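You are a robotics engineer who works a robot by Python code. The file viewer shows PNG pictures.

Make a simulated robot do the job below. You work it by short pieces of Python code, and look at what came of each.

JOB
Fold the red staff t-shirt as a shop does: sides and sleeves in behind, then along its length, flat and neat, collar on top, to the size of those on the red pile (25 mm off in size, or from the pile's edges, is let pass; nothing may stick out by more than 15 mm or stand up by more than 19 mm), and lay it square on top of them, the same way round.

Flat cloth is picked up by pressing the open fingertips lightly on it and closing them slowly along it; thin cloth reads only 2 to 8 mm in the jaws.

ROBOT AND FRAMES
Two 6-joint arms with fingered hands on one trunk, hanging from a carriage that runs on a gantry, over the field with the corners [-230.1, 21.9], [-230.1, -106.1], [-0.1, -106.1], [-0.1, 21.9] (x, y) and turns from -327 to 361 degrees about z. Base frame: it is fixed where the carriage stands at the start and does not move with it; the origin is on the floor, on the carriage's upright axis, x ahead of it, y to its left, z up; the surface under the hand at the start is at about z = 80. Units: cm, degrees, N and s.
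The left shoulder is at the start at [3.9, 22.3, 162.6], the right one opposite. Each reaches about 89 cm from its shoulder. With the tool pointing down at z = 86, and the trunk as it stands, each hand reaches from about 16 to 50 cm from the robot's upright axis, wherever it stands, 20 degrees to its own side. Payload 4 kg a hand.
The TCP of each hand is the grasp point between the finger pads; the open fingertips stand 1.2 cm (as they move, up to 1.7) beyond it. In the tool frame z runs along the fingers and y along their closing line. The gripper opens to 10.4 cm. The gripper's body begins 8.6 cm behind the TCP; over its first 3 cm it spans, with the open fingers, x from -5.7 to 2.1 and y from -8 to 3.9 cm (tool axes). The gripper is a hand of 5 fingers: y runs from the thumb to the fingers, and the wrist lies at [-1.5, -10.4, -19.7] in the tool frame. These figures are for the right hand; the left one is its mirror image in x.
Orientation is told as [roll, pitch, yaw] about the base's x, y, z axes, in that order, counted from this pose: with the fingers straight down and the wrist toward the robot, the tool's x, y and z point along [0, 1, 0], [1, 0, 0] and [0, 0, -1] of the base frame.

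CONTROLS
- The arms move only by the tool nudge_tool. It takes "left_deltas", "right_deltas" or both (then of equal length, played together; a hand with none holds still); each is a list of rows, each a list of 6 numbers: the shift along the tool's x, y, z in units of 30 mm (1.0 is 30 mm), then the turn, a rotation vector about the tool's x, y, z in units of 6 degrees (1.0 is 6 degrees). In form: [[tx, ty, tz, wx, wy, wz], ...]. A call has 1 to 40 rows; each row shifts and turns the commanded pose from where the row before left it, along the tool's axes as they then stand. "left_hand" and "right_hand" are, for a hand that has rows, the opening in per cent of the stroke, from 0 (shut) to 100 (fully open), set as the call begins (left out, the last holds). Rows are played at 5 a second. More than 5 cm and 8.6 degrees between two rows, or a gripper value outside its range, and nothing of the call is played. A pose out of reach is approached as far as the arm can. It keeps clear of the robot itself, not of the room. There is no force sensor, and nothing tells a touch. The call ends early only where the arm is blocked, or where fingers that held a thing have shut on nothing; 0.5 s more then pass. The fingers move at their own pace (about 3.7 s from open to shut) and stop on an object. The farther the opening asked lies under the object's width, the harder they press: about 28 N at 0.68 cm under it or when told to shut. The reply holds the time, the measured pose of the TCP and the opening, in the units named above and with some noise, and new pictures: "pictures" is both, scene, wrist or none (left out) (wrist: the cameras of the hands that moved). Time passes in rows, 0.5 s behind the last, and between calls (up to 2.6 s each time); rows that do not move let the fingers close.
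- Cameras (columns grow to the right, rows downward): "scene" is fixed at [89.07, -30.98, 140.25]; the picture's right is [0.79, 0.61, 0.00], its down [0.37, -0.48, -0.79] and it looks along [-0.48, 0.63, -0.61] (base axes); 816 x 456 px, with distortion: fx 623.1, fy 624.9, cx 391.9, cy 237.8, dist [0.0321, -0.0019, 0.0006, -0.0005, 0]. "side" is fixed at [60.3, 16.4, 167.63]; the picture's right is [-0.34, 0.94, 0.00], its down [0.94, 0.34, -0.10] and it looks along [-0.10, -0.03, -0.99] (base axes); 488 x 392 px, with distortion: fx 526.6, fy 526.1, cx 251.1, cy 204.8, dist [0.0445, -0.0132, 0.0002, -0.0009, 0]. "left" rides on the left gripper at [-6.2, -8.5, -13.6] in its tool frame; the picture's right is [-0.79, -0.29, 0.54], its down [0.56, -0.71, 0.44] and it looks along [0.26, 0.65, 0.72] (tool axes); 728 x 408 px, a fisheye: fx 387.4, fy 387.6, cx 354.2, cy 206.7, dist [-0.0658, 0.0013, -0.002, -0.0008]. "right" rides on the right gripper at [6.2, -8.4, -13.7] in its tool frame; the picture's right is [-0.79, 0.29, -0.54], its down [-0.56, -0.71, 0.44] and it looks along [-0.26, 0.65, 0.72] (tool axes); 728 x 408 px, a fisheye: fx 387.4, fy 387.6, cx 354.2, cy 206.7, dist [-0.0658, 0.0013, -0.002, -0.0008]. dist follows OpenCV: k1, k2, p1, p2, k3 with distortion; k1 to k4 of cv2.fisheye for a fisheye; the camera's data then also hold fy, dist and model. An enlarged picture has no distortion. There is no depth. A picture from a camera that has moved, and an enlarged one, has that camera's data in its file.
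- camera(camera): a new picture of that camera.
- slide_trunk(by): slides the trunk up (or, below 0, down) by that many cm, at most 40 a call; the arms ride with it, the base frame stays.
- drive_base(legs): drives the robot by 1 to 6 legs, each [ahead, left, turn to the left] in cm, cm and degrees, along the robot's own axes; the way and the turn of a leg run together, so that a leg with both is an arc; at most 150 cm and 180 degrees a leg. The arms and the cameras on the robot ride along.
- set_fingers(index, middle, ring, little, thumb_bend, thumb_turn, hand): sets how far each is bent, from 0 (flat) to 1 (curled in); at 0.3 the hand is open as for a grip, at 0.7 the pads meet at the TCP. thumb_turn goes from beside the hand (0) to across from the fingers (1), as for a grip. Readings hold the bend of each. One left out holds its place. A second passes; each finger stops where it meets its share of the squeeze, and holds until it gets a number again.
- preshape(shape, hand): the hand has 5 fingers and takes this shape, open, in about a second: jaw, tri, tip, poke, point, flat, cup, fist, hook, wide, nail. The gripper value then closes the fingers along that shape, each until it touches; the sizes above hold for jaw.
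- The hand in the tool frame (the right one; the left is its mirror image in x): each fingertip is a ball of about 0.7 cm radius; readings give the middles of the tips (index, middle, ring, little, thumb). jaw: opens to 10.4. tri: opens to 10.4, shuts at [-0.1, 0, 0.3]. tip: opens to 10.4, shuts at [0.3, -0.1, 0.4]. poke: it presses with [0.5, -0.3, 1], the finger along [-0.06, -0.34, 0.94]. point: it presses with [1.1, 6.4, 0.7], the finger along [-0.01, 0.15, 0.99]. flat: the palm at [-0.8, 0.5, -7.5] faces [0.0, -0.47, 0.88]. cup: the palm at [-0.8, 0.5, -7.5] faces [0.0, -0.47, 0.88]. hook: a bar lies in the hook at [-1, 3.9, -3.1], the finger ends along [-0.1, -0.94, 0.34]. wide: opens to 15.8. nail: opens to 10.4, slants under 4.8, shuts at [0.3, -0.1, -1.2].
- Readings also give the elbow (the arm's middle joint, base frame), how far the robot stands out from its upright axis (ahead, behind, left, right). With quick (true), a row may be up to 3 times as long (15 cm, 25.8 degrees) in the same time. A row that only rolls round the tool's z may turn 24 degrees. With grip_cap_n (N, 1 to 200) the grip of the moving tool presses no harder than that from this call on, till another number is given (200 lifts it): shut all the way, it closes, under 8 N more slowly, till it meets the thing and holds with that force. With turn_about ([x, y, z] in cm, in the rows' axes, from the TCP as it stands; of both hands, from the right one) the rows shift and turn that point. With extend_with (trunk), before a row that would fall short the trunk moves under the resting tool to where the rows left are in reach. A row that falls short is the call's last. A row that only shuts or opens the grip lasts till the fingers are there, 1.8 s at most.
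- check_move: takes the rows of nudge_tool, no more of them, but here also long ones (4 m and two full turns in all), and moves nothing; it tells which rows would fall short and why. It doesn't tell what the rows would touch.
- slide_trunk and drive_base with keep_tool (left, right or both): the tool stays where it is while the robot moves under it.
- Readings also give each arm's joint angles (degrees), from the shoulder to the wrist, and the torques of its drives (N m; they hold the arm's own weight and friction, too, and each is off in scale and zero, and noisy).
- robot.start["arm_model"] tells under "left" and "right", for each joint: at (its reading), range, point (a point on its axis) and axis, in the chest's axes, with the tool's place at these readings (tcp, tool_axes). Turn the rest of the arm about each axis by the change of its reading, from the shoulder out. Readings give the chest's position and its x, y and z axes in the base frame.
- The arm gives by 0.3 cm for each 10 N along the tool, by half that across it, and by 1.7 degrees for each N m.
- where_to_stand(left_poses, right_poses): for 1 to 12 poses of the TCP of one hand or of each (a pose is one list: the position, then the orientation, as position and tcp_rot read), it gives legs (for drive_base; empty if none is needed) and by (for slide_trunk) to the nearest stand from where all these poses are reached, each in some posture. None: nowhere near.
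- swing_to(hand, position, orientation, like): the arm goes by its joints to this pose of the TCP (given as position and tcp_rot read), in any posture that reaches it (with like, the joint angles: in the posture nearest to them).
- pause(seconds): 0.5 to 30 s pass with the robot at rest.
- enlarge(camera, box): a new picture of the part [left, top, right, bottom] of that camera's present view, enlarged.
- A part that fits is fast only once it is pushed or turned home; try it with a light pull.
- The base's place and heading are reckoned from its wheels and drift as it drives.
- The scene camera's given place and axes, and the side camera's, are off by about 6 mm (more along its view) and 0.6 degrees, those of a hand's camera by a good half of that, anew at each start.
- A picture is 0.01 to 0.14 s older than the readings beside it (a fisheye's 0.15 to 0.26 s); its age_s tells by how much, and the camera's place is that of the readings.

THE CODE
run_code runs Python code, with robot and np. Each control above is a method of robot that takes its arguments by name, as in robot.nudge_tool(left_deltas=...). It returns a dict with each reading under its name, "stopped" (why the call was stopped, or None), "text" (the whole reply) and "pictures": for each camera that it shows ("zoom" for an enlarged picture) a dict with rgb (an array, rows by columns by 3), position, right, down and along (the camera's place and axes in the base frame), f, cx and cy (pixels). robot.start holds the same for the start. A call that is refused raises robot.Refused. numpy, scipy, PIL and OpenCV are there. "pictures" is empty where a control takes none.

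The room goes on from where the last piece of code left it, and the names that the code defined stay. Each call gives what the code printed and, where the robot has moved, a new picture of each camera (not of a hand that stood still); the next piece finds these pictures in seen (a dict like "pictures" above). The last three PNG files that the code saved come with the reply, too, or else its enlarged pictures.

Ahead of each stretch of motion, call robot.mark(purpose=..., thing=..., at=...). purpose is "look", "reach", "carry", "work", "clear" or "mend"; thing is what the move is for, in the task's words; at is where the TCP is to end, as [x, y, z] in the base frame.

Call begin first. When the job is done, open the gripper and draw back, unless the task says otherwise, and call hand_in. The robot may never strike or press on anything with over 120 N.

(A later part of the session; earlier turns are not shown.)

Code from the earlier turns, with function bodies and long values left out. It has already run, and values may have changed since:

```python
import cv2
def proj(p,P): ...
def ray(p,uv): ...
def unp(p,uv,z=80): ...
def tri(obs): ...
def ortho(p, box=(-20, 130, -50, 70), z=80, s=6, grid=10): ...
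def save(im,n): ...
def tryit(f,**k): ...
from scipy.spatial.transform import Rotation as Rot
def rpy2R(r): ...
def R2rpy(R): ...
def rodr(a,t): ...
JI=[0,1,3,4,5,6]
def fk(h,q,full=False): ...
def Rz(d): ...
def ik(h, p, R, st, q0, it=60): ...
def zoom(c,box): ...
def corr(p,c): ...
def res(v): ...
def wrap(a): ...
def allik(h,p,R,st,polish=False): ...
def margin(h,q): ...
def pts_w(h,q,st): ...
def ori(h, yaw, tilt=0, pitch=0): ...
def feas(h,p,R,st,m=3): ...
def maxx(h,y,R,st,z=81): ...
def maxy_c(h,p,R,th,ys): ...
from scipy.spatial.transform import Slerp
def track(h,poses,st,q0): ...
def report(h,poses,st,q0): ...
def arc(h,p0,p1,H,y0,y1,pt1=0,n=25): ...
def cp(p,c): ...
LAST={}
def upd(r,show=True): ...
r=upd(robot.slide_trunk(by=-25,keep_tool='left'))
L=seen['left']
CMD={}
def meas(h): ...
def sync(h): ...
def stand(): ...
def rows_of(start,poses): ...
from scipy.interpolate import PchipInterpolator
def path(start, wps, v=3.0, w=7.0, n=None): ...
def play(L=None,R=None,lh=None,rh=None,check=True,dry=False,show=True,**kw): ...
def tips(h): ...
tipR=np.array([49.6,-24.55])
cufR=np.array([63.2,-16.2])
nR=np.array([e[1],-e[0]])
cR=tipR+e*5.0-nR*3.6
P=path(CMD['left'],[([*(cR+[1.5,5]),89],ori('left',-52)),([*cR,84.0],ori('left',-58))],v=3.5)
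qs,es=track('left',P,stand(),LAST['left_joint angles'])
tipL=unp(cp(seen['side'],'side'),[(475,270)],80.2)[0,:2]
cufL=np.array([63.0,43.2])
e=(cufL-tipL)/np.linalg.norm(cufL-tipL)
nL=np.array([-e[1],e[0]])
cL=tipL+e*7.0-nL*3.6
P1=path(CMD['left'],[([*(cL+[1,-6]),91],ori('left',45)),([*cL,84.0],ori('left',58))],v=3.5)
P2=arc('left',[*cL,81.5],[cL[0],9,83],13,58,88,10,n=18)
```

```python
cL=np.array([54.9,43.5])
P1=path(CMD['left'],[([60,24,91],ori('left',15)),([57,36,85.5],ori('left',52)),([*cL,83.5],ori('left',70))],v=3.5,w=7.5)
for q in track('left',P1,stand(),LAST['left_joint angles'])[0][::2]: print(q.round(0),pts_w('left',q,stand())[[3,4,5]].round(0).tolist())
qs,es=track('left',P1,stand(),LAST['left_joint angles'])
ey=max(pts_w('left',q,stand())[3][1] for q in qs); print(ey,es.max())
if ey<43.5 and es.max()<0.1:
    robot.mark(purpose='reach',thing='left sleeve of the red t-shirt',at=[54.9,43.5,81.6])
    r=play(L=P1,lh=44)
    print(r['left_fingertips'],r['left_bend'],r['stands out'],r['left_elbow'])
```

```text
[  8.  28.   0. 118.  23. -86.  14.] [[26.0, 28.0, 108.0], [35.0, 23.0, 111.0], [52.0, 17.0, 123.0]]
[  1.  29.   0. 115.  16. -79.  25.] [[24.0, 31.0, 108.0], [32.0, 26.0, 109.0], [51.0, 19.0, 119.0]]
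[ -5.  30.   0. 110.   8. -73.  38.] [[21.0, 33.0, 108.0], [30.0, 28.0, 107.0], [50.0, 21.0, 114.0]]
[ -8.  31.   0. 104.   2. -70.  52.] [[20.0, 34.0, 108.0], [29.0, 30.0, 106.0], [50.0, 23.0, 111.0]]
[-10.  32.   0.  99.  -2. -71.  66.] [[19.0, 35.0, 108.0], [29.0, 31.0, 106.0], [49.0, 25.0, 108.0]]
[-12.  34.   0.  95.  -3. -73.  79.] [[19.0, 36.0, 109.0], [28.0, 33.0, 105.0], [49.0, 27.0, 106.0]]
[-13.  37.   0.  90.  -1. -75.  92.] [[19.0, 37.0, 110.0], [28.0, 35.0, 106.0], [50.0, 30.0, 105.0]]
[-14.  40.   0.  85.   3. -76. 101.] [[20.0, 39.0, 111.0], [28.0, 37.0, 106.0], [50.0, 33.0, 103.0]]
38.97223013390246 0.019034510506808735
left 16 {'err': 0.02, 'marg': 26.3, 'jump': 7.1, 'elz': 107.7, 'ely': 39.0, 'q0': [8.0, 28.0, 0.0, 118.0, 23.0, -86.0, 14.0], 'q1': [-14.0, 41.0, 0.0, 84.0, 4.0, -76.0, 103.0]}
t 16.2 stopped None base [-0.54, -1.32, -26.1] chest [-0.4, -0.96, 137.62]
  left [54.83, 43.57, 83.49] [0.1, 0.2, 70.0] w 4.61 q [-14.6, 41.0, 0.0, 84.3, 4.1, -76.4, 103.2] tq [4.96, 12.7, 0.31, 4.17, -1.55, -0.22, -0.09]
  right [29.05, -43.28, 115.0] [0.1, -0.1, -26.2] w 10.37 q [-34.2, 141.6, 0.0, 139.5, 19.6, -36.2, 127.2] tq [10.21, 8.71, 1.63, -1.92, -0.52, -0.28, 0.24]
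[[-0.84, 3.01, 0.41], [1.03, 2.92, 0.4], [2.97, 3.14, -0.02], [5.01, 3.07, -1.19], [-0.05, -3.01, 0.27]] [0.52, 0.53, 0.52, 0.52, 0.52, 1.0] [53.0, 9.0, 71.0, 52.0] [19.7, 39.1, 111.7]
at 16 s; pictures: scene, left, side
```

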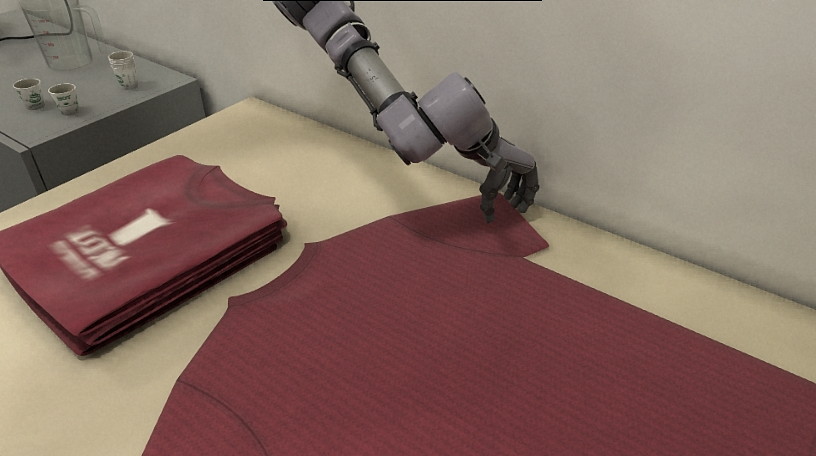

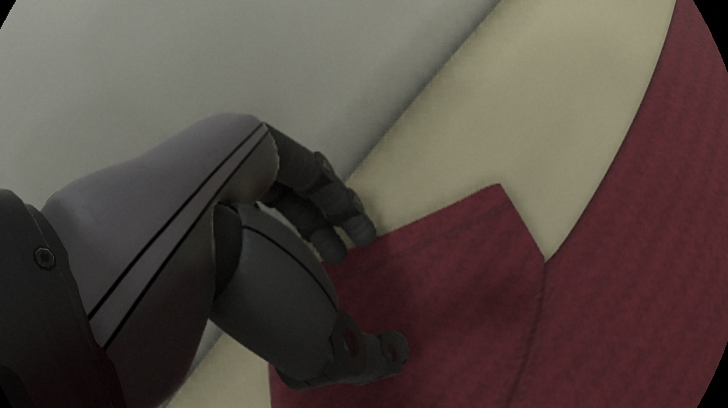

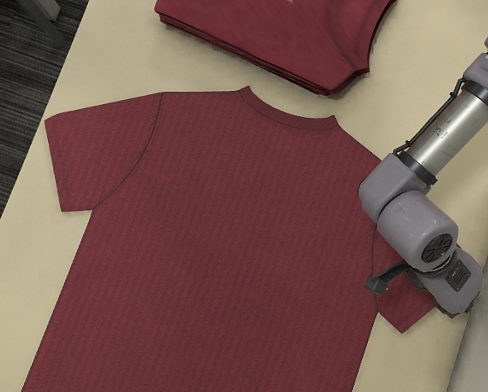

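```python
L=seen['left']
for z in (79.6,80,80.4): print(z,unp(L,[(500,184),(545,261),(380,238),(420,92),(500,2)],z)[:,:2].round(2).tolist())
print(tips('left').round(2))
def draw(im,box,s,pts,col=(0,255,0),r=0.7):
    im=np.ascontiguousarray(im)
    for p in pts: cv2.circle(im,(int((p[0]-box[0])*s),int((box[3]-p[1])*s)),int(r*s),col,1)
    return im
box=(40,75,25,56)
save(draw(ortho(L,box,80.3,22,5),box,22,tips('left')),'a.png')
a=zoom('scene',[440,130,580,270]); save(a['rgb'],'b.png')
```

```text
79.6 [[63.18, 43.31], [61.16, 38.72], [56.84, 47.27], [66.24, 52.68], [77.14, 52.6]]
80 [[63.06, 43.09], [61.09, 38.6], [56.87, 46.96], [66.04, 52.24], [76.69, 52.16]]
80.4 [[62.93, 42.87], [61.01, 38.48], [56.89, 46.64], [65.85, 51.81], [76.25, 51.72]]
[[56.65 46.11 83.07]
 [54.86 46.67 83.08]
 [53.11 47.54 83.5 ]
 [51.18 48.17 84.68]
 [53.85 40.72 83.23]]
at 16 s; pictures: a.png, b.png
```

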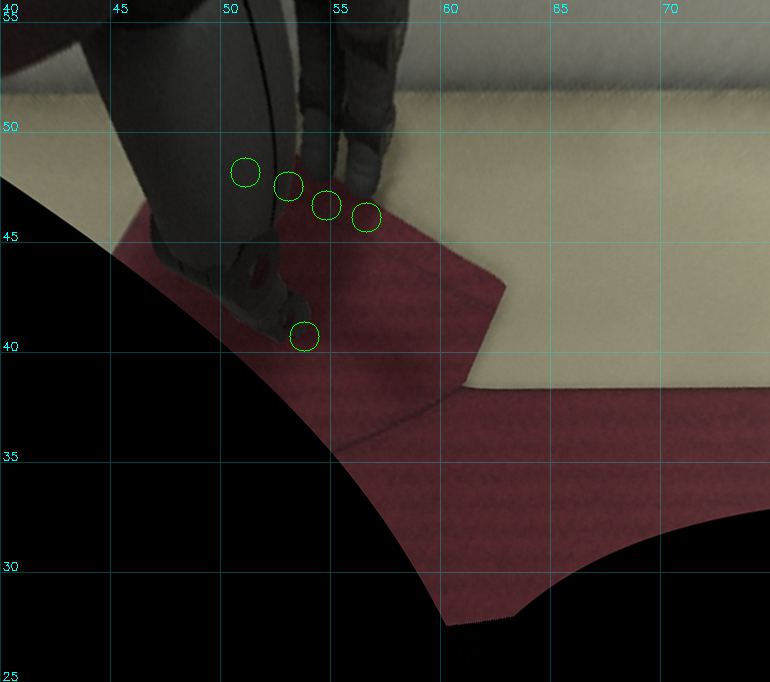

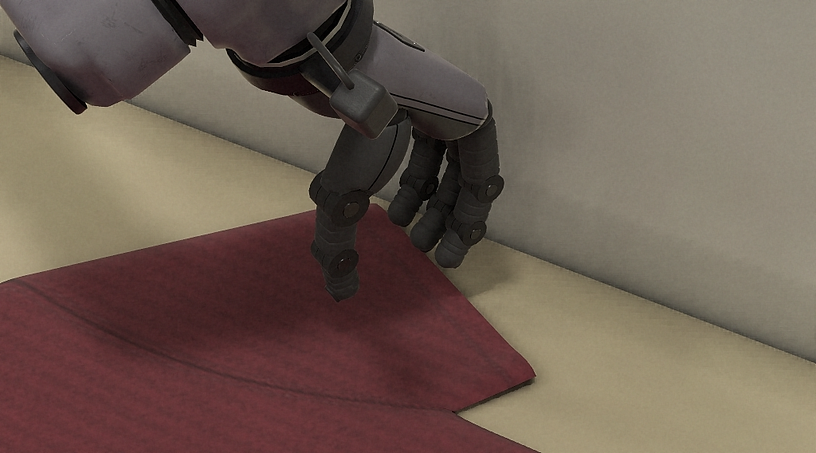

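```python
def jz(h):
    q=LAST[h+'_joint angles']; pp,RR,pts,axs=fk(h,q,True)
    return np.array([np.cross(axs[i],pp-pts[i])[2]/100 for i in JI])
def force(h,t0):
    d=(np.array(LAST[h+'_joint torques'])-np.array(t0))[JI]; j=jz(h); w=np.array([1/.5,1/.5,1/.25,1/.12,1/.08,1/.04])**2
    return round(float(-(w*j*d).sum()/(w*j*j).sum()),1),d.round(2).tolist(),j.round(2).tolist()
t0=LAST['left_joint torques']
P=path(CMD['left'],[([54.95,43.65,81.25],ori('left',70,0,1.3))],v=0.7)
r=play(L=P,check=False); print(force('left',t0),r['left_fingertips'],r['left_bend'])
```

```text
t 17.8 stopped None base [-0.54, -1.32, -26.1] chest [-0.39, -0.95, 137.63]
  left [54.95, 43.59, 81.33] [0.0, -1.0, 69.9] w 4.61 q [-12.0, 37.3, 0.0, 78.9, -0.6, -73.2, 102.3] tq [3.85, 12.33, 0.32, 3.92, -1.02, 0.07, -0.03]
  right [29.06, -43.26, 114.99] [0.1, -0.1, -26.2] w 10.37 q [-34.2, 141.6, 0.0, 139.5, 19.5, -36.3, 127.2] tq [10.23, 7.62, 1.77, -2.06, -0.57, -0.23, 0.21]
(2.6, [-1.11, -0.37, -0.25, 0.53, 0.29, 0.06], [0.26, 0.41, 0.2, -0.15, -0.01, 0.01]) [[-0.84, 3.01, 0.41], [1.03, 2.92, 0.4], [2.97, 3.14, -0.02], [5.01, 3.07, -1.19], [-0.05, -3.01, 0.27]] [0.52, 0.53, 0.52, 0.52, 0.52, 1.0]
at 18 s; pictures: scene, left, side
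```

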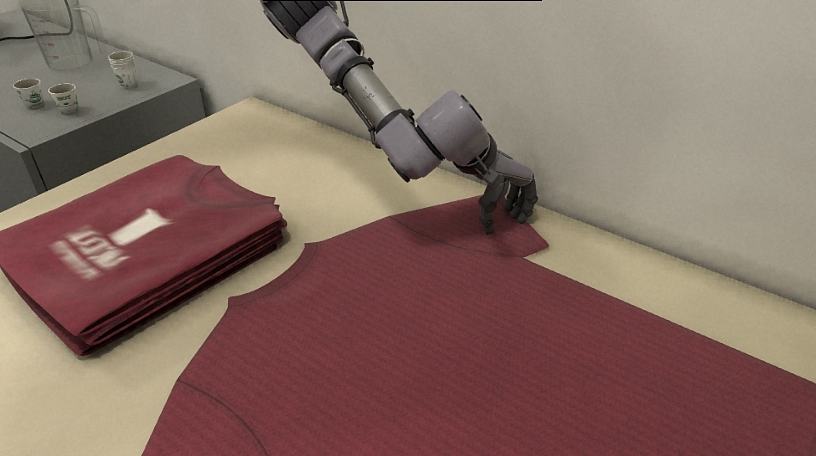

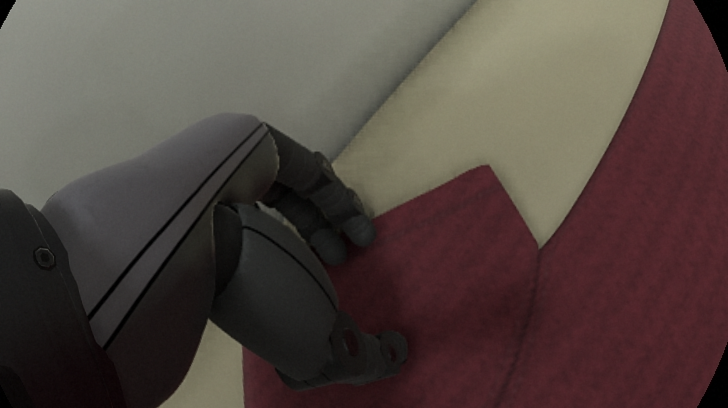

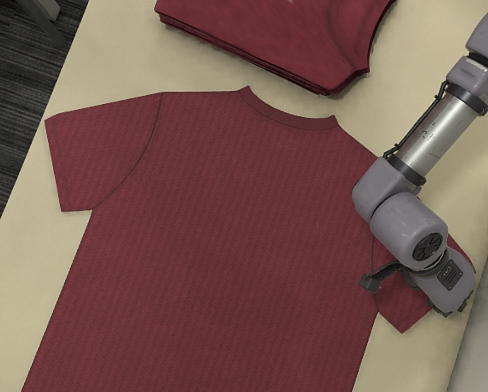

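```python
def pinch_rows(h,dz=-0.2,follow=-2.1,n=8,hold=3):
    p,R=CMD[h]; y=R[:,1].copy(); y[2]=0; y/=np.linalg.norm(y)
    return [(p+[0,0,dz]+y*follow*min(1,(i+1)/n),R) for i in range(n+hold)]
robot.mark(purpose='reach',thing='pinch the left cuff of the red t-shirt',at=[54.2,41.7,81.1])
r=play(L=pinch_rows('left'),lh=0,check=False); print(force('left',t0),r['left_fingertips'],r['left_bend'])
a=zoom('scene',[440,150,580,270]); b=zoom('left',[280,170,500,390])
```

```text
t 20.4 stopped None base [-0.54, -1.33, -26.1] chest [-0.35, -0.93, 137.62]
  left [54.43, 41.75, 81.4] [-0.1, -1.4, 69.9] w 0.0 q [-12.3, 35.2, 0.0, 81.4, -3.2, -75.5, 102.9] tq [2.85, 8.72, 0.29, 2.77, -0.35, -0.15, -0.13]
  right [29.11, -43.24, 114.99] [0.2, -0.1, -26.2] w 10.37 q [-34.2, 141.6, 0.0, 139.5, 19.5, -36.2, 127.2] tq [10.71, 7.99, 1.82, -1.99, -0.53, -0.23, 0.22]
(8.0, [-2.11, -3.98, -1.4, 1.2, 0.07, -0.04], [0.26, 0.39, 0.21, -0.15, -0.01, 0.01]) [[-0.68, 0.29, 0.39], [0.98, 0.22, 0.52], [2.53, -0.05, -0.06], [4.29, 0.1, -1.26], [0.05, -1.07, 0.41]] [0.69, 0.71, 0.72, 0.72, 0.7, 1.0]
at 21 s; pictures: scene, left, side, 057_zoom.png, 058_zoom.png
```

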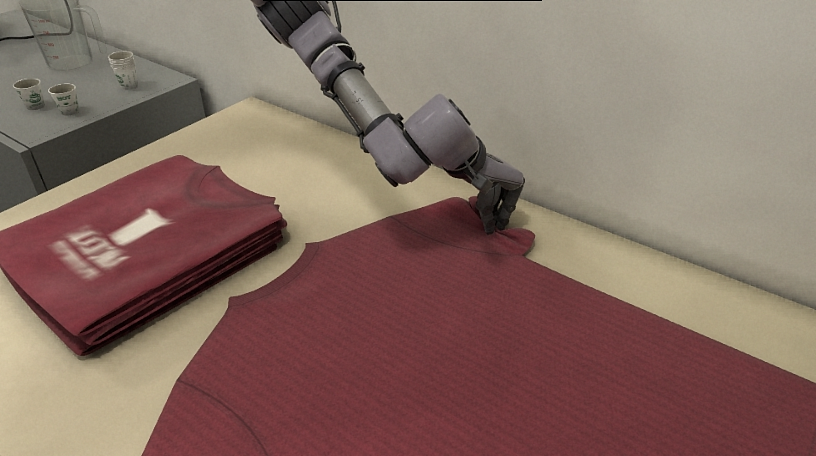

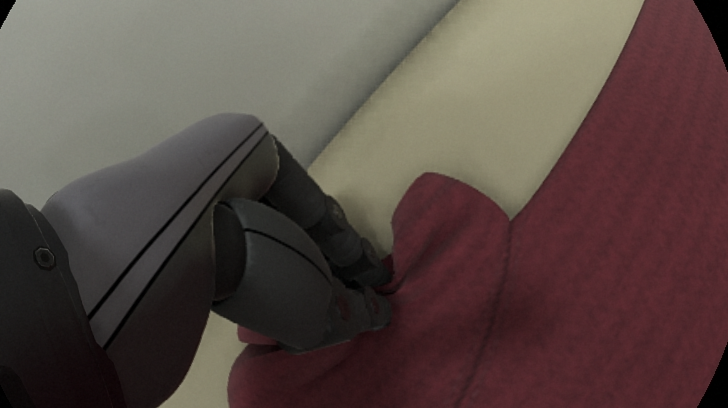

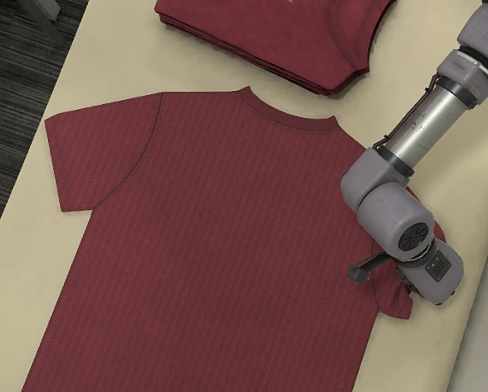

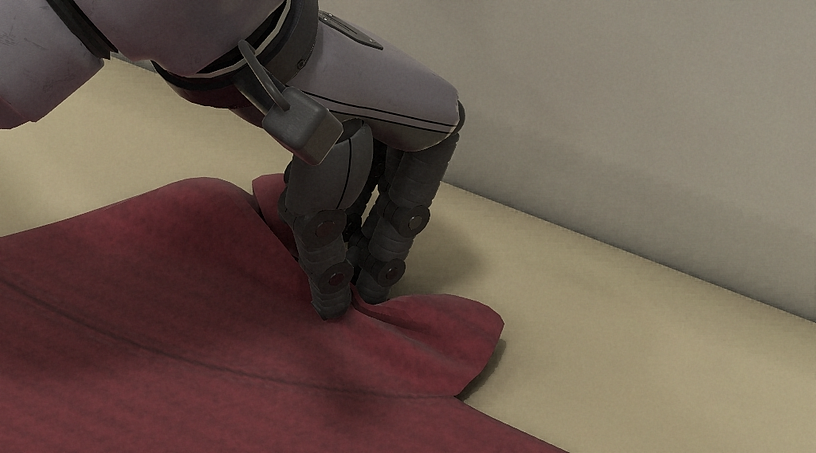

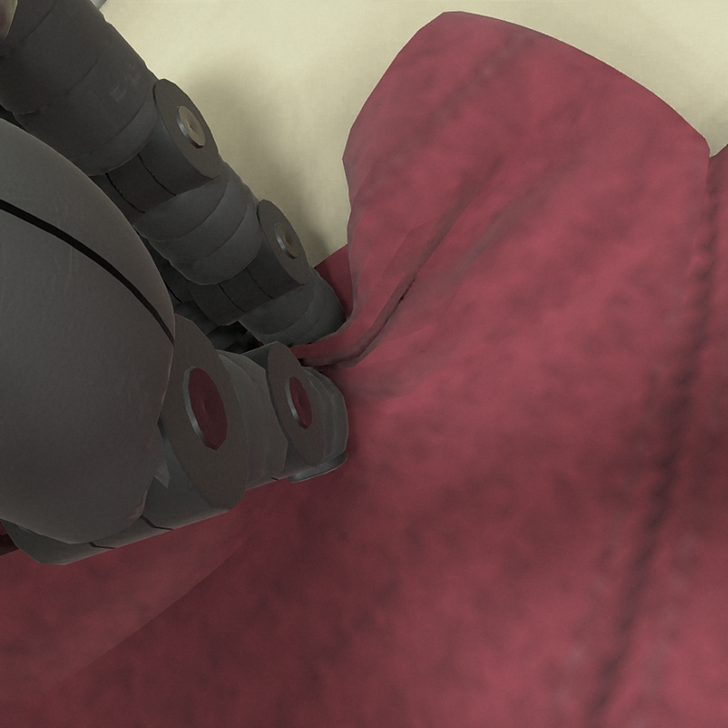

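```python
robot.mark(purpose='work',thing='fold the left side and sleeve of the red t-shirt in',at=[54,35,91])
P=path(CMD['left'],[([54.2,41.3,84],ori('left',70,0,1)),([54.2,39,88],ori('left',72,0,1)),([54.2,35,91.5],ori('left',74,0,1))],v=1.5)
r=play(L=P); print(r['left_fingertips'],r['left_bend'])
a=zoom('scene',[340,100,640,330])
```

```text
left 12 {'err': 0.01, 'marg': 14.3, 'jump': 3.0, 'elz': 109.5, 'ely': 38.8, 'q0': [-12.0, 35.0, 0.0, 82.0, -3.0, -76.0, 103.0], 'q1': [-10.0, 36.0, 0.0, 102.0, -1.0, -101.0, 104.0]}
t 23.5 stopped None base [-0.53, -1.32, -26.1] chest [-0.4, -0.96, 137.62]
  left [54.22, 35.0, 91.59] [-0.1, -1.0, 74.1] w 0.0 q [-10.3, 36.5, 0.0, 102.6, -0.9, -100.7, 104.3] tq [5.44, 11.55, 0.23, 5.14, -1.49, -0.12, -0.05]
  right [29.06, -43.28, 115.0] [0.1, -0.1, -26.2] w 10.37 q [-34.2, 141.6, 0.0, 139.6, 19.6, -36.2, 127.2] tq [10.53, 7.62, 1.72, -2.1, -0.53, -0.21, 0.21]
[[-0.68, 0.29, 0.39], [0.98, 0.22, 0.52], [2.53, -0.05, -0.06], [4.29, 0.1, -1.26], [0.15, -0.94, 0.42]] [0.69, 0.71, 0.72, 0.72, 0.7, 1.0]
at 24 s; pictures: scene, left, side, 061_zoom.png
```

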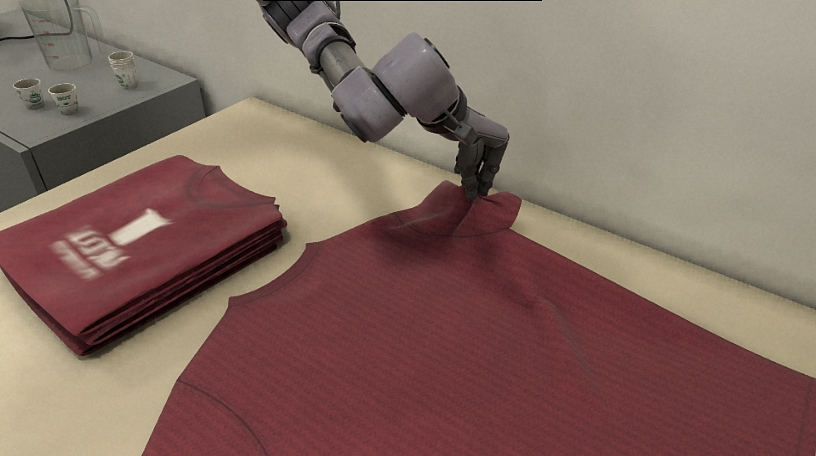

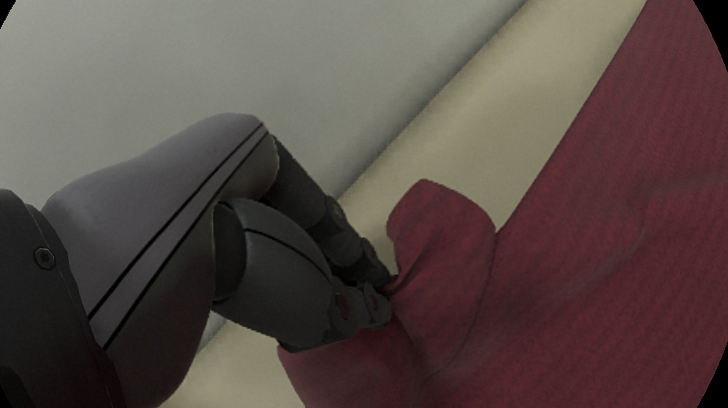

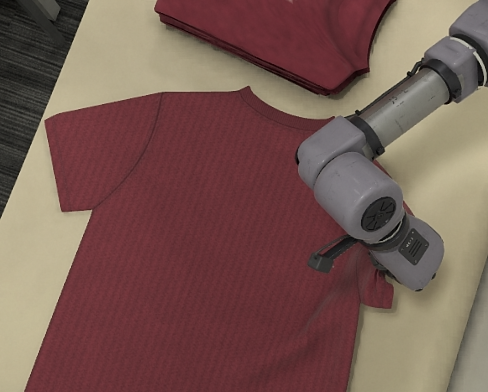

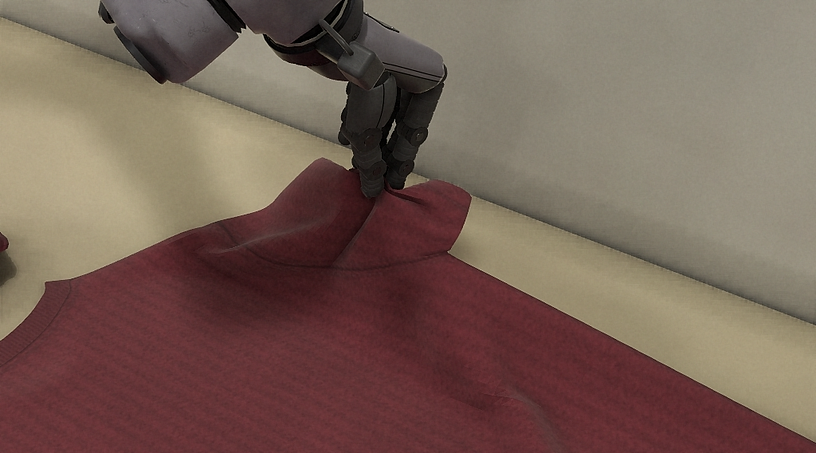

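```python
P=path(CMD['left'],[([54.2,30,94],ori('left',78,0,0)),([54.2,25,94.3],ori('left',82,0,0)),([54.2,20,92.5],ori('left',86,0,3))],v=2.0)
r=play(L=P)
def top(p,c=None,box=(25,110,-28,55),z=80.3,s=8,g=10): return ortho(cp(p,c) if c else p,box,z,s,g)
def cam(c): return robot.camera(camera=c)['pictures'][c]
save(np.hstack([top(cam('scene'),'scene'),top(cam('left'))]),'a.png')
```

```text
left 11 {'err': 0.02, 'marg': 0.3, 'jump': 5.1, 'elz': 104.5, 'ely': 36.0, 'q0': [-9.0, 36.0, 0.0, 103.0, -2.0, -102.0, 104.0], 'q1': [10.0, 7.0, 0.0, 92.0, -33.0, -113.0, 100.0]}
t 26.4 stopped None base [-0.54, -1.32, -26.1] chest [-0.39, -0.96, 137.62]
  left [54.26, 19.96, 92.53] [0.2, -3.2, 86.0] w 0.0 q [9.8, 7.2, 0.0, 91.7, -33.2, -113.3, 99.8] tq [11.35, 3.32, 0.25, 6.13, -1.59, -0.04, -0.02]
  right [29.06, -43.27, 115.0] [0.1, -0.1, -26.2] w 10.37 q [-34.2, 141.6, 0.0, 139.5, 19.6, -36.3, 127.2] tq [10.63, 7.75, 1.81, -2.05, -0.55, -0.2, 0.21]
at 27 s; pictures: scene, left, side, a.png
```

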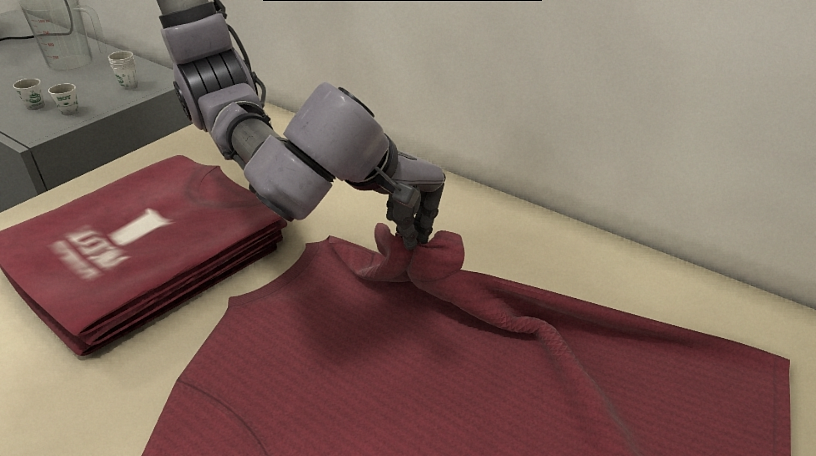

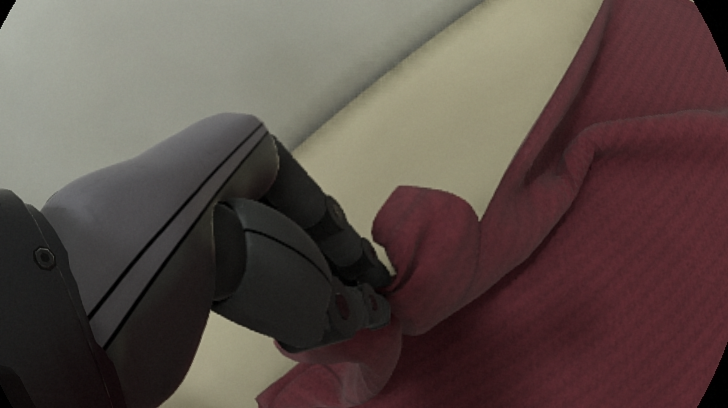

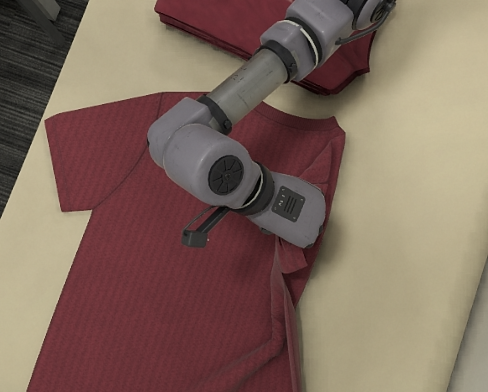

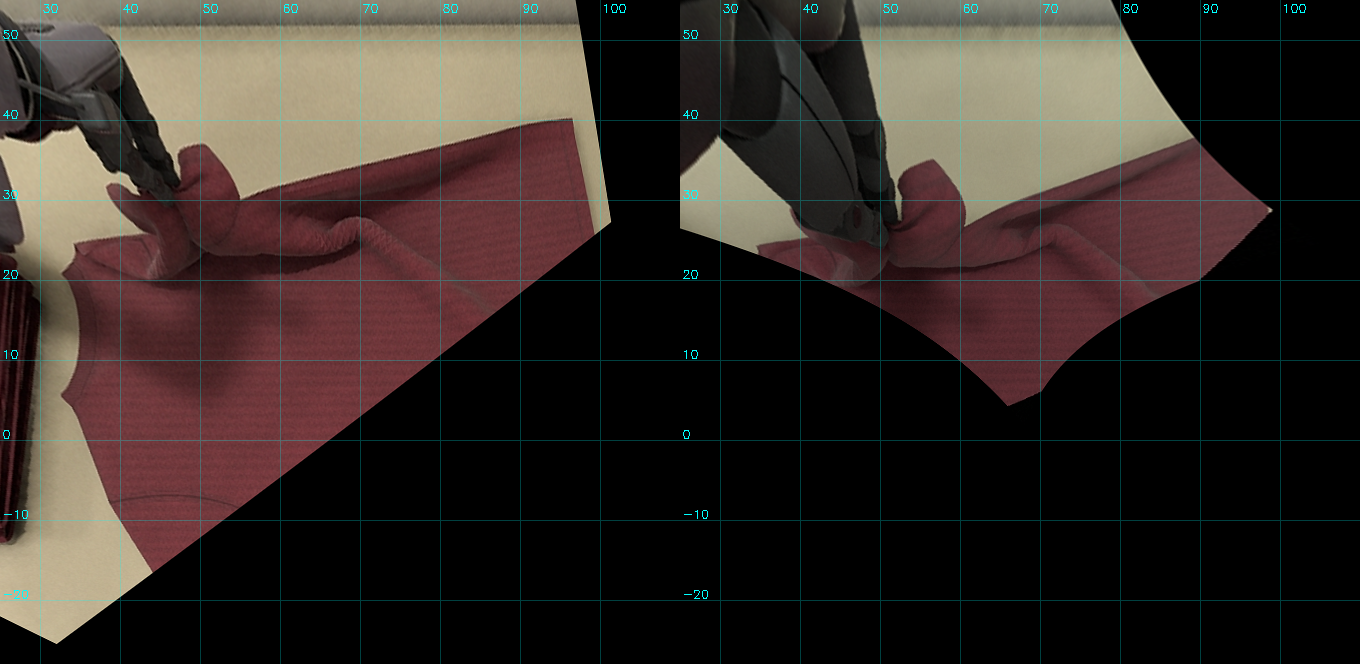

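```python
for yw,pt in ((86,10),(80,20),(75,25),(90,20),(95,15)):
    P=path(CMD['left'],[([54.2,17,89],ori('left',(86+yw)/2,0,pt/2)),([54.2,15,84],ori('left',yw,0,pt))],v=1.6)
    print(yw,pt,report('left',P,stand(),LAST['left_joint angles']))
P=path(CMD['left'],[([54.2,17,89],ori('left',86,0,9)),([54.2,15,84],ori('left',88,0,20))],v=1.6)
t=robot.check_move(left_deltas=rows_of(CMD['left'],P))['text']; print(t)
if 'every row' in t:
    robot.mark(purpose='work',thing='fold the left side and sleeve of the red t-shirt in',at=[54.2,15,84])
    r=play(L=P)
    save(np.hstack([top(cam('scene'),'scene'),top(cam('side'),'side')]),'a.png')
```

```text
86 10 {'err': np.float64(0.01), 'marg': np.float64(2.4), 'jump': np.float64(4.1), 'elz': np.float64(104.4), 'ely': np.float64(17.0), 'q0': [10.0, 7.0, 0.0, 91.0, -34.0, -113.0, 100.0], 'q1': [14.0, -2.0, 0.0, 68.0, -45.0, -100.0, 112.0]}
80 20 {'err': np.float64(0.01), 'marg': np.float64(2.8), 'jump': np.float64(5.1), 'elz': np.float64(104.3), 'ely': np.float64(16.8), 'q0': [10.0, 6.0, 0.0, 91.0, -35.0, -112.0, 100.0], 'q1': [13.0, -4.0, 0.0, 62.0, -58.0, -97.0, 112.0]}
75 25 {'err': np.float64(0.02), 'marg': np.float64(3.0), 'jump': np.float64(5.3), 'elz': np.float64(104.3), 'ely': np.float64(16.8), 'q0': [10.0, 6.0, 0.0, 91.0, -35.0, -112.0, 100.0], 'q1': [11.0, -5.0, 0.0, 61.0, -65.0, -93.0, 112.0]}
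90 20 {'err': np.float64(0.02), 'marg': np.float64(2.5), 'jump': np.float64(6.3), 'elz': np.float64(104.4), 'ely': np.float64(16.8), 'q0': [10.0, 6.0, 0.0, 91.0, -34.0, -113.0, 100.0], 'q1': [18.0, -4.0, 0.0, 55.0, -53.0, -103.0, 120.0]}
95 15 {'err': np.float64(0.01), 'marg': np.float64(2.3), 'jump': np.float64(5.8), 'elz': np.float64(104.5), 'ely': np.float64(16.8), 'q0': [10.0, 6.0, 0.0, 91.0, -34.0, -113.0, 100.0], 'q1': [19.0, -2.0, 0.0, 58.0, -46.0, -106.0, 121.0]}
every row is in reach
left fingertips at the last pose, as now bent (base frame): [[54.8, 15.4, 83.7], [53.2, 15.5, 83.7], [51.6, 15.1, 84.0], [49.9, 14.9, 85.2], [54.1, 14.2, 83.3]]
left 9 {'err': 0.02, 'marg': 2.6, 'jump': 6.4, 'elz': 104.4, 'ely': 16.8, 'q0': [10.0, 6.0, 0.0, 91.0, -34.0, -112.0, 100.0], 'q1': [17.0, -4.0, 0.0, 57.0, -54.0, -102.0, 118.0]}
t 28.8 stopped None base [-0.54, -1.32, -26.1] chest [-0.41, -0.96, 137.62]
  left [54.18, 15.05, 84.0] [0.1, -20.2, 87.9] w 0.0 q [17.2, -3.8, 0.0, 56.7, -54.1, -102.0, 118.1] tq [13.18, -0.27, 0.27, 5.77, -1.44, -0.51, -0.04]
  right [29.04, -43.28, 114.99] [0.1, -0.1, -26.2] w 10.37 q [-34.2, 141.6, 0.0, 139.6, 19.6, -36.3, 127.2] tq [10.57, 7.83, 1.86, -2.1, -0.57, -0.23, 0.21]
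at 29 s; pictures: scene, left, side, a.png
```

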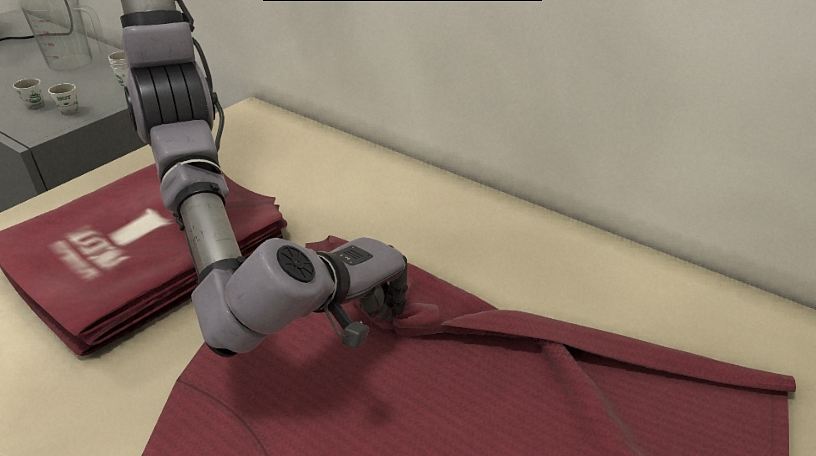

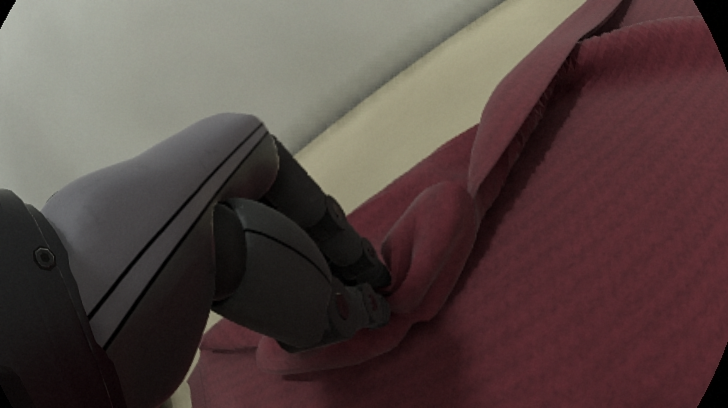

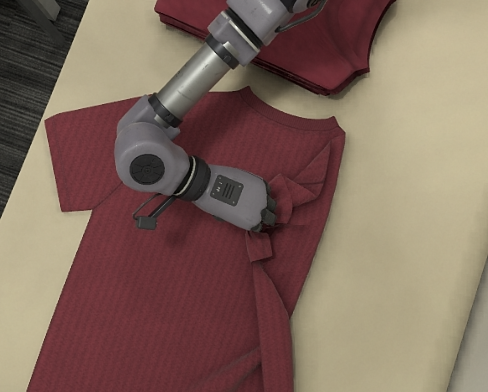

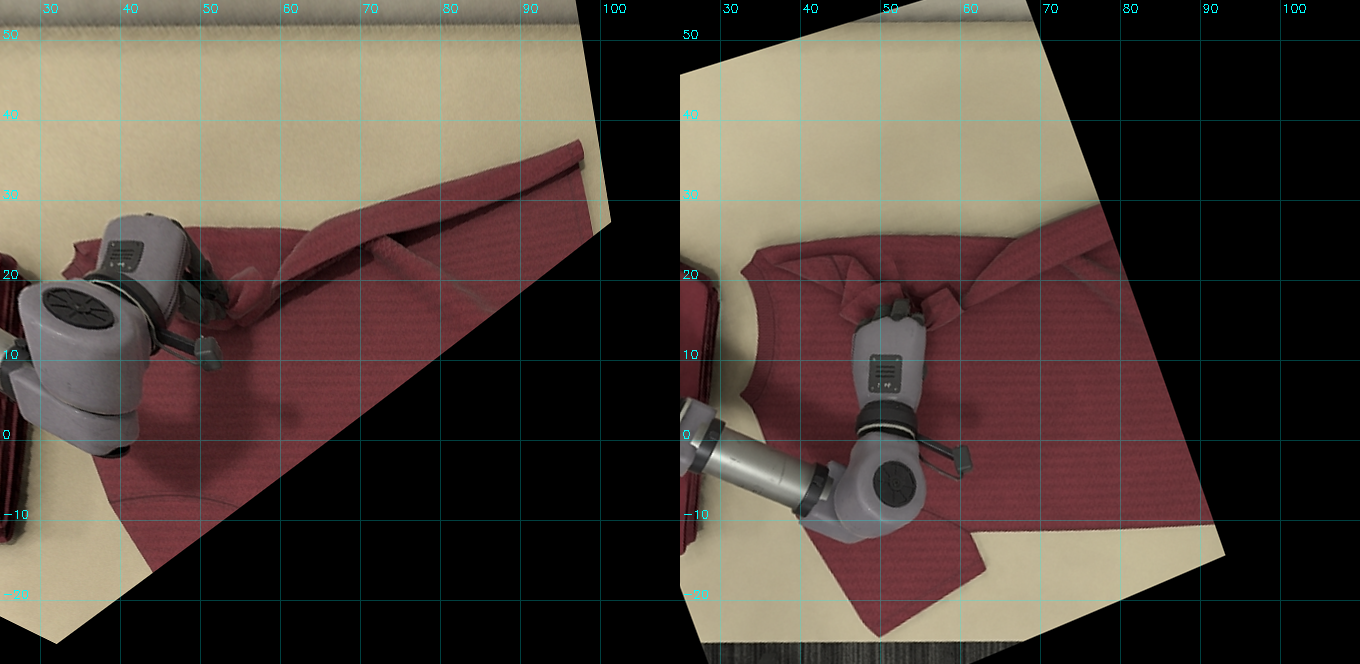

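```python
a=zoom('side',[220,110,370,300]); b=zoom('scene',[300,220,560,370]); c=zoom('left',[180,130,540,408])
```

```text
at 29 s; pictures: 072_zoom.png, 073_zoom.png, 074_zoom.png
```

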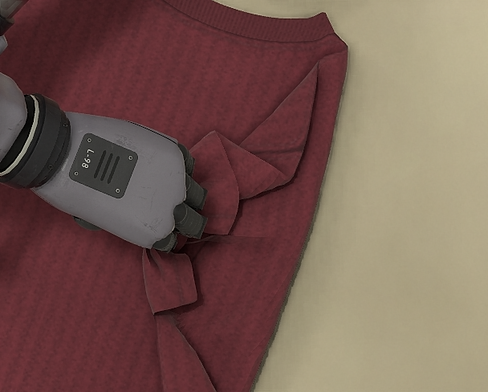

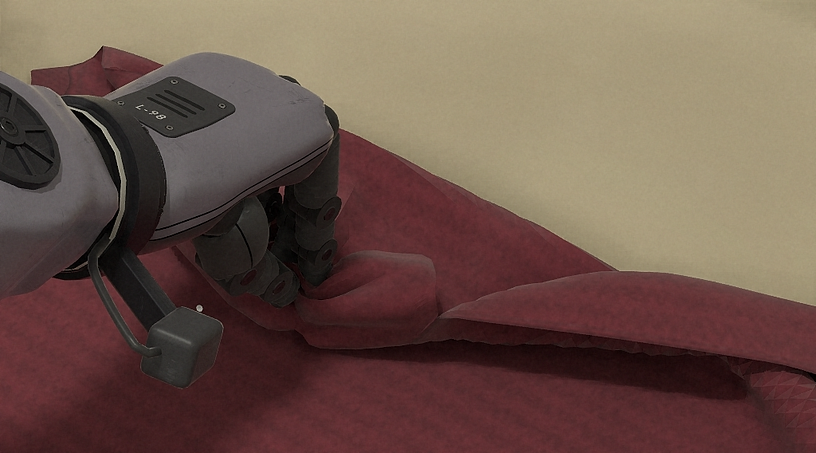

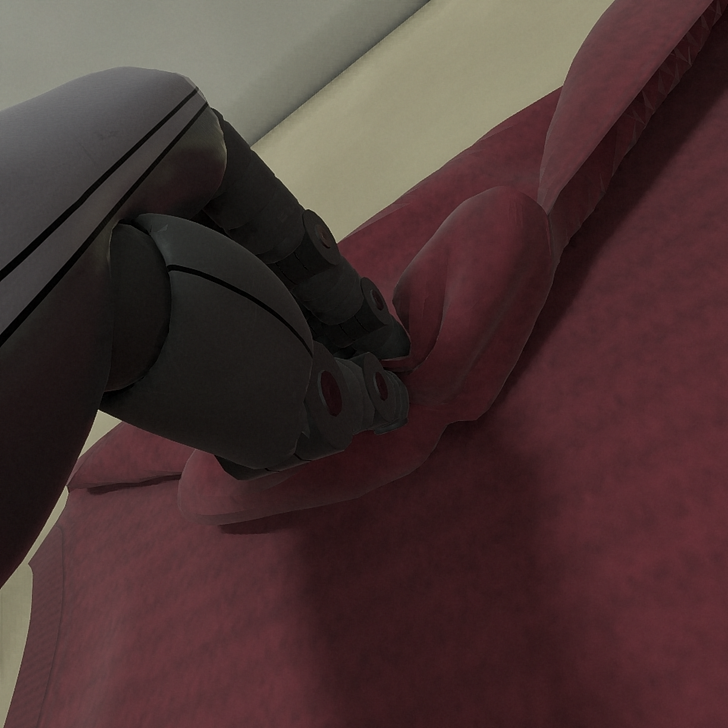

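```python
P=path(CMD['left'],[([54.2,19,88.5],ori('left',85,0,8)),([54.2,27,91],ori('left',78,0,0)),([54.3,36,88],ori('left',72,0,0)),([54.4,41.5,82.3],ori('left',70,0,0))],v=2.5)
t=robot.check_move(left_deltas=rows_of(CMD['left'],P))['text']; print(t[:60])
if 'every row' in t:
    robot.mark(purpose='mend',thing='left sleeve of the red t-shirt, lay it out for a better grip',at=[54.4,41.5,82.3])
    r=play(L=P)
    save(np.hstack([top(cam('scene'),'scene'),top(cam('side'),'side')]),'a.png')
```

```text
every row is in reach
left fingertips at the last pose, as n
left 16 {'err': 0.01, 'marg': 7.6, 'jump': 9.2, 'elz': 104.1, 'ely': 37.5, 'q0': [16.0, -3.0, 0.0, 61.0, -53.0, -102.0, 116.0], 'q1': [-13.0, 37.0, 0.0, 84.0, -0.0, -77.0, 103.0]}
t 32.7 stopped None base [-0.54, -1.32, -26.1] chest [-0.39, -0.96, 137.63]
  left [54.4, 41.55, 82.37] [0.2, -0.3, 70.1] w 0.0 q [-12.9, 36.8, 0.0, 83.8, -0.5, -77.5, 102.7] tq [5.0, 11.74, 0.33, 4.23, -1.55, -0.1, -0.04]
  right [29.06, -43.27, 115.0] [0.1, -0.1, -26.2] w 10.37 q [-34.2, 141.6, 0.0, 139.5, 19.5, -36.2, 127.2] tq [10.42, 8.28, 1.87, -2.05, -0.57, -0.25, 0.24]
at 33 s; pictures: scene, left, side, a.png
```

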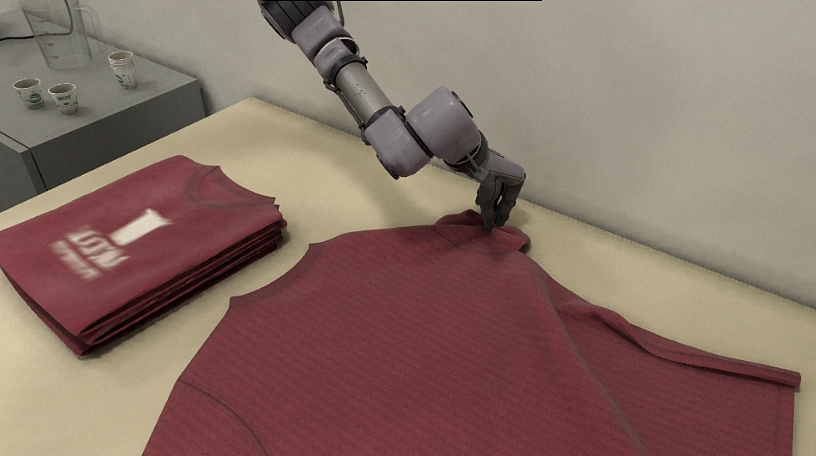

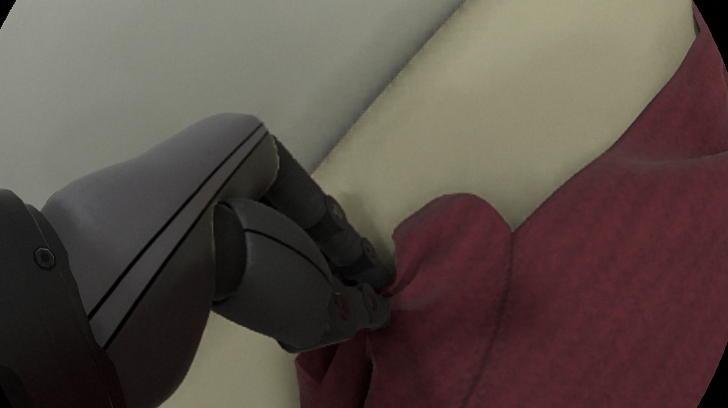

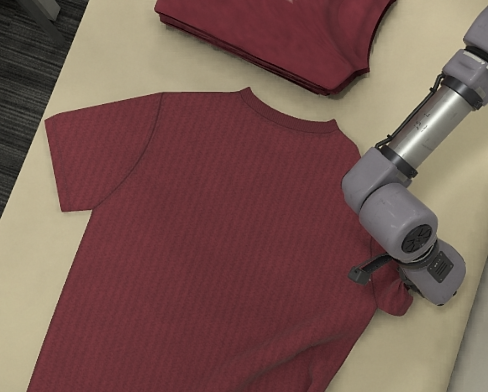

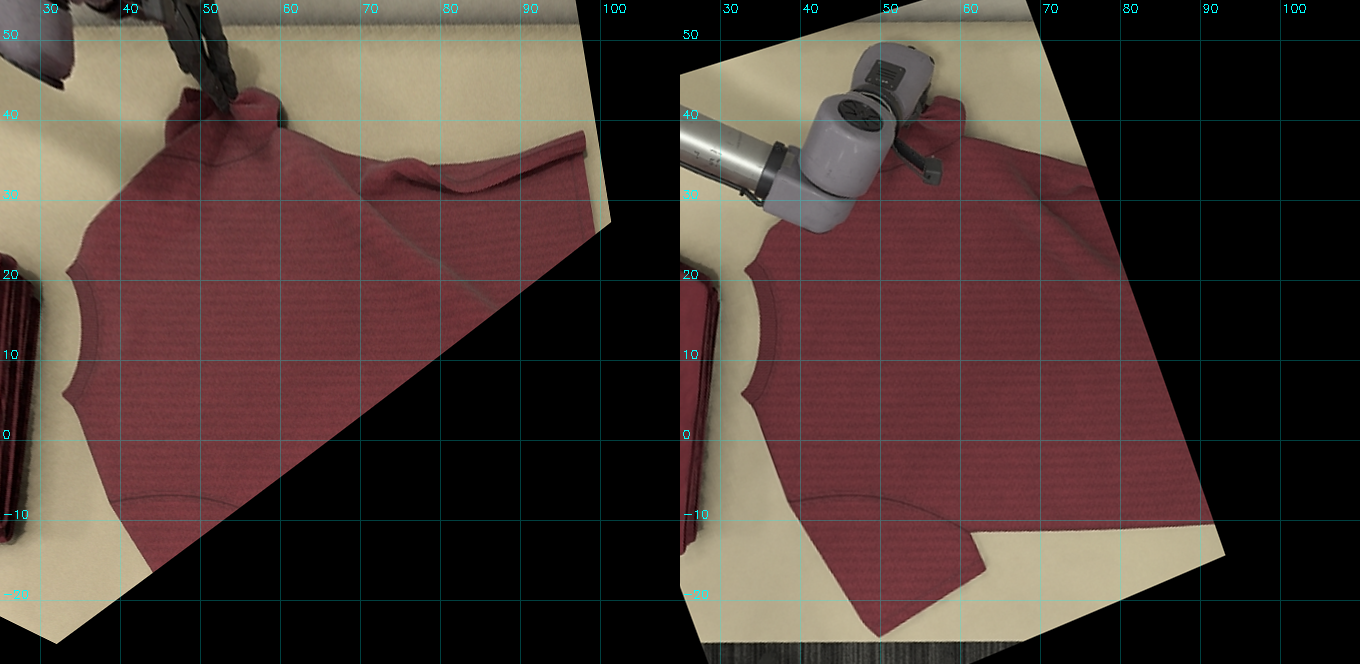

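```python
robot.mark(purpose='mend',thing='let go of the left cuff to take it by its tip',at=[54.5,43,87])
p,R=CMD['left']
P=[(np.array([54.4+0.55*min(1,(i+1)/8),41.5+1.9*min(1,(i+1)/8),max(81.5,82.3-0.4*(i+1))]),R) for i in range(9)]
P+=path(P[-1],[([55.5,42.5,87.5],ori('left',70))],v=2)
r=play(L=P,lh=44)
a=zoom('scene',[300,160,580,310]); b=zoom('left',[220,130,580,408])
```

```text
left 15 {'err': 0.01, 'marg': 32.2, 'jump': 3.2, 'elz': 109.9, 'ely': 40.8, 'q0': [-12.0, 36.0, 0.0, 83.0, -1.0, -76.0, 102.0], 'q1': [-16.0, 45.0, 0.0, 92.0, 8.0, -83.0, 105.0]}
t 36.2 stopped None base [-0.54, -1.32, -26.1] chest [-0.39, -0.96, 137.62]
  left [55.52, 42.59, 87.56] [0.2, -0.4, 70.1] w 4.74 q [-16.0, 45.1, 0.0, 91.8, 7.5, -83.0, 104.8] tq [4.47, 13.5, 0.34, 3.91, -1.44, -0.2, -0.08]
  right [29.07, -43.28, 115.0] [0.1, -0.1, -26.2] w 10.37 q [-34.2, 141.6, 0.0, 139.5, 19.6, -36.2, 127.2] tq [10.49, 8.5, 1.86, -2.06, -0.54, -0.26, 0.23]
at 36 s; pictures: scene, left, side, 081_zoom.png, 082_zoom.png
```

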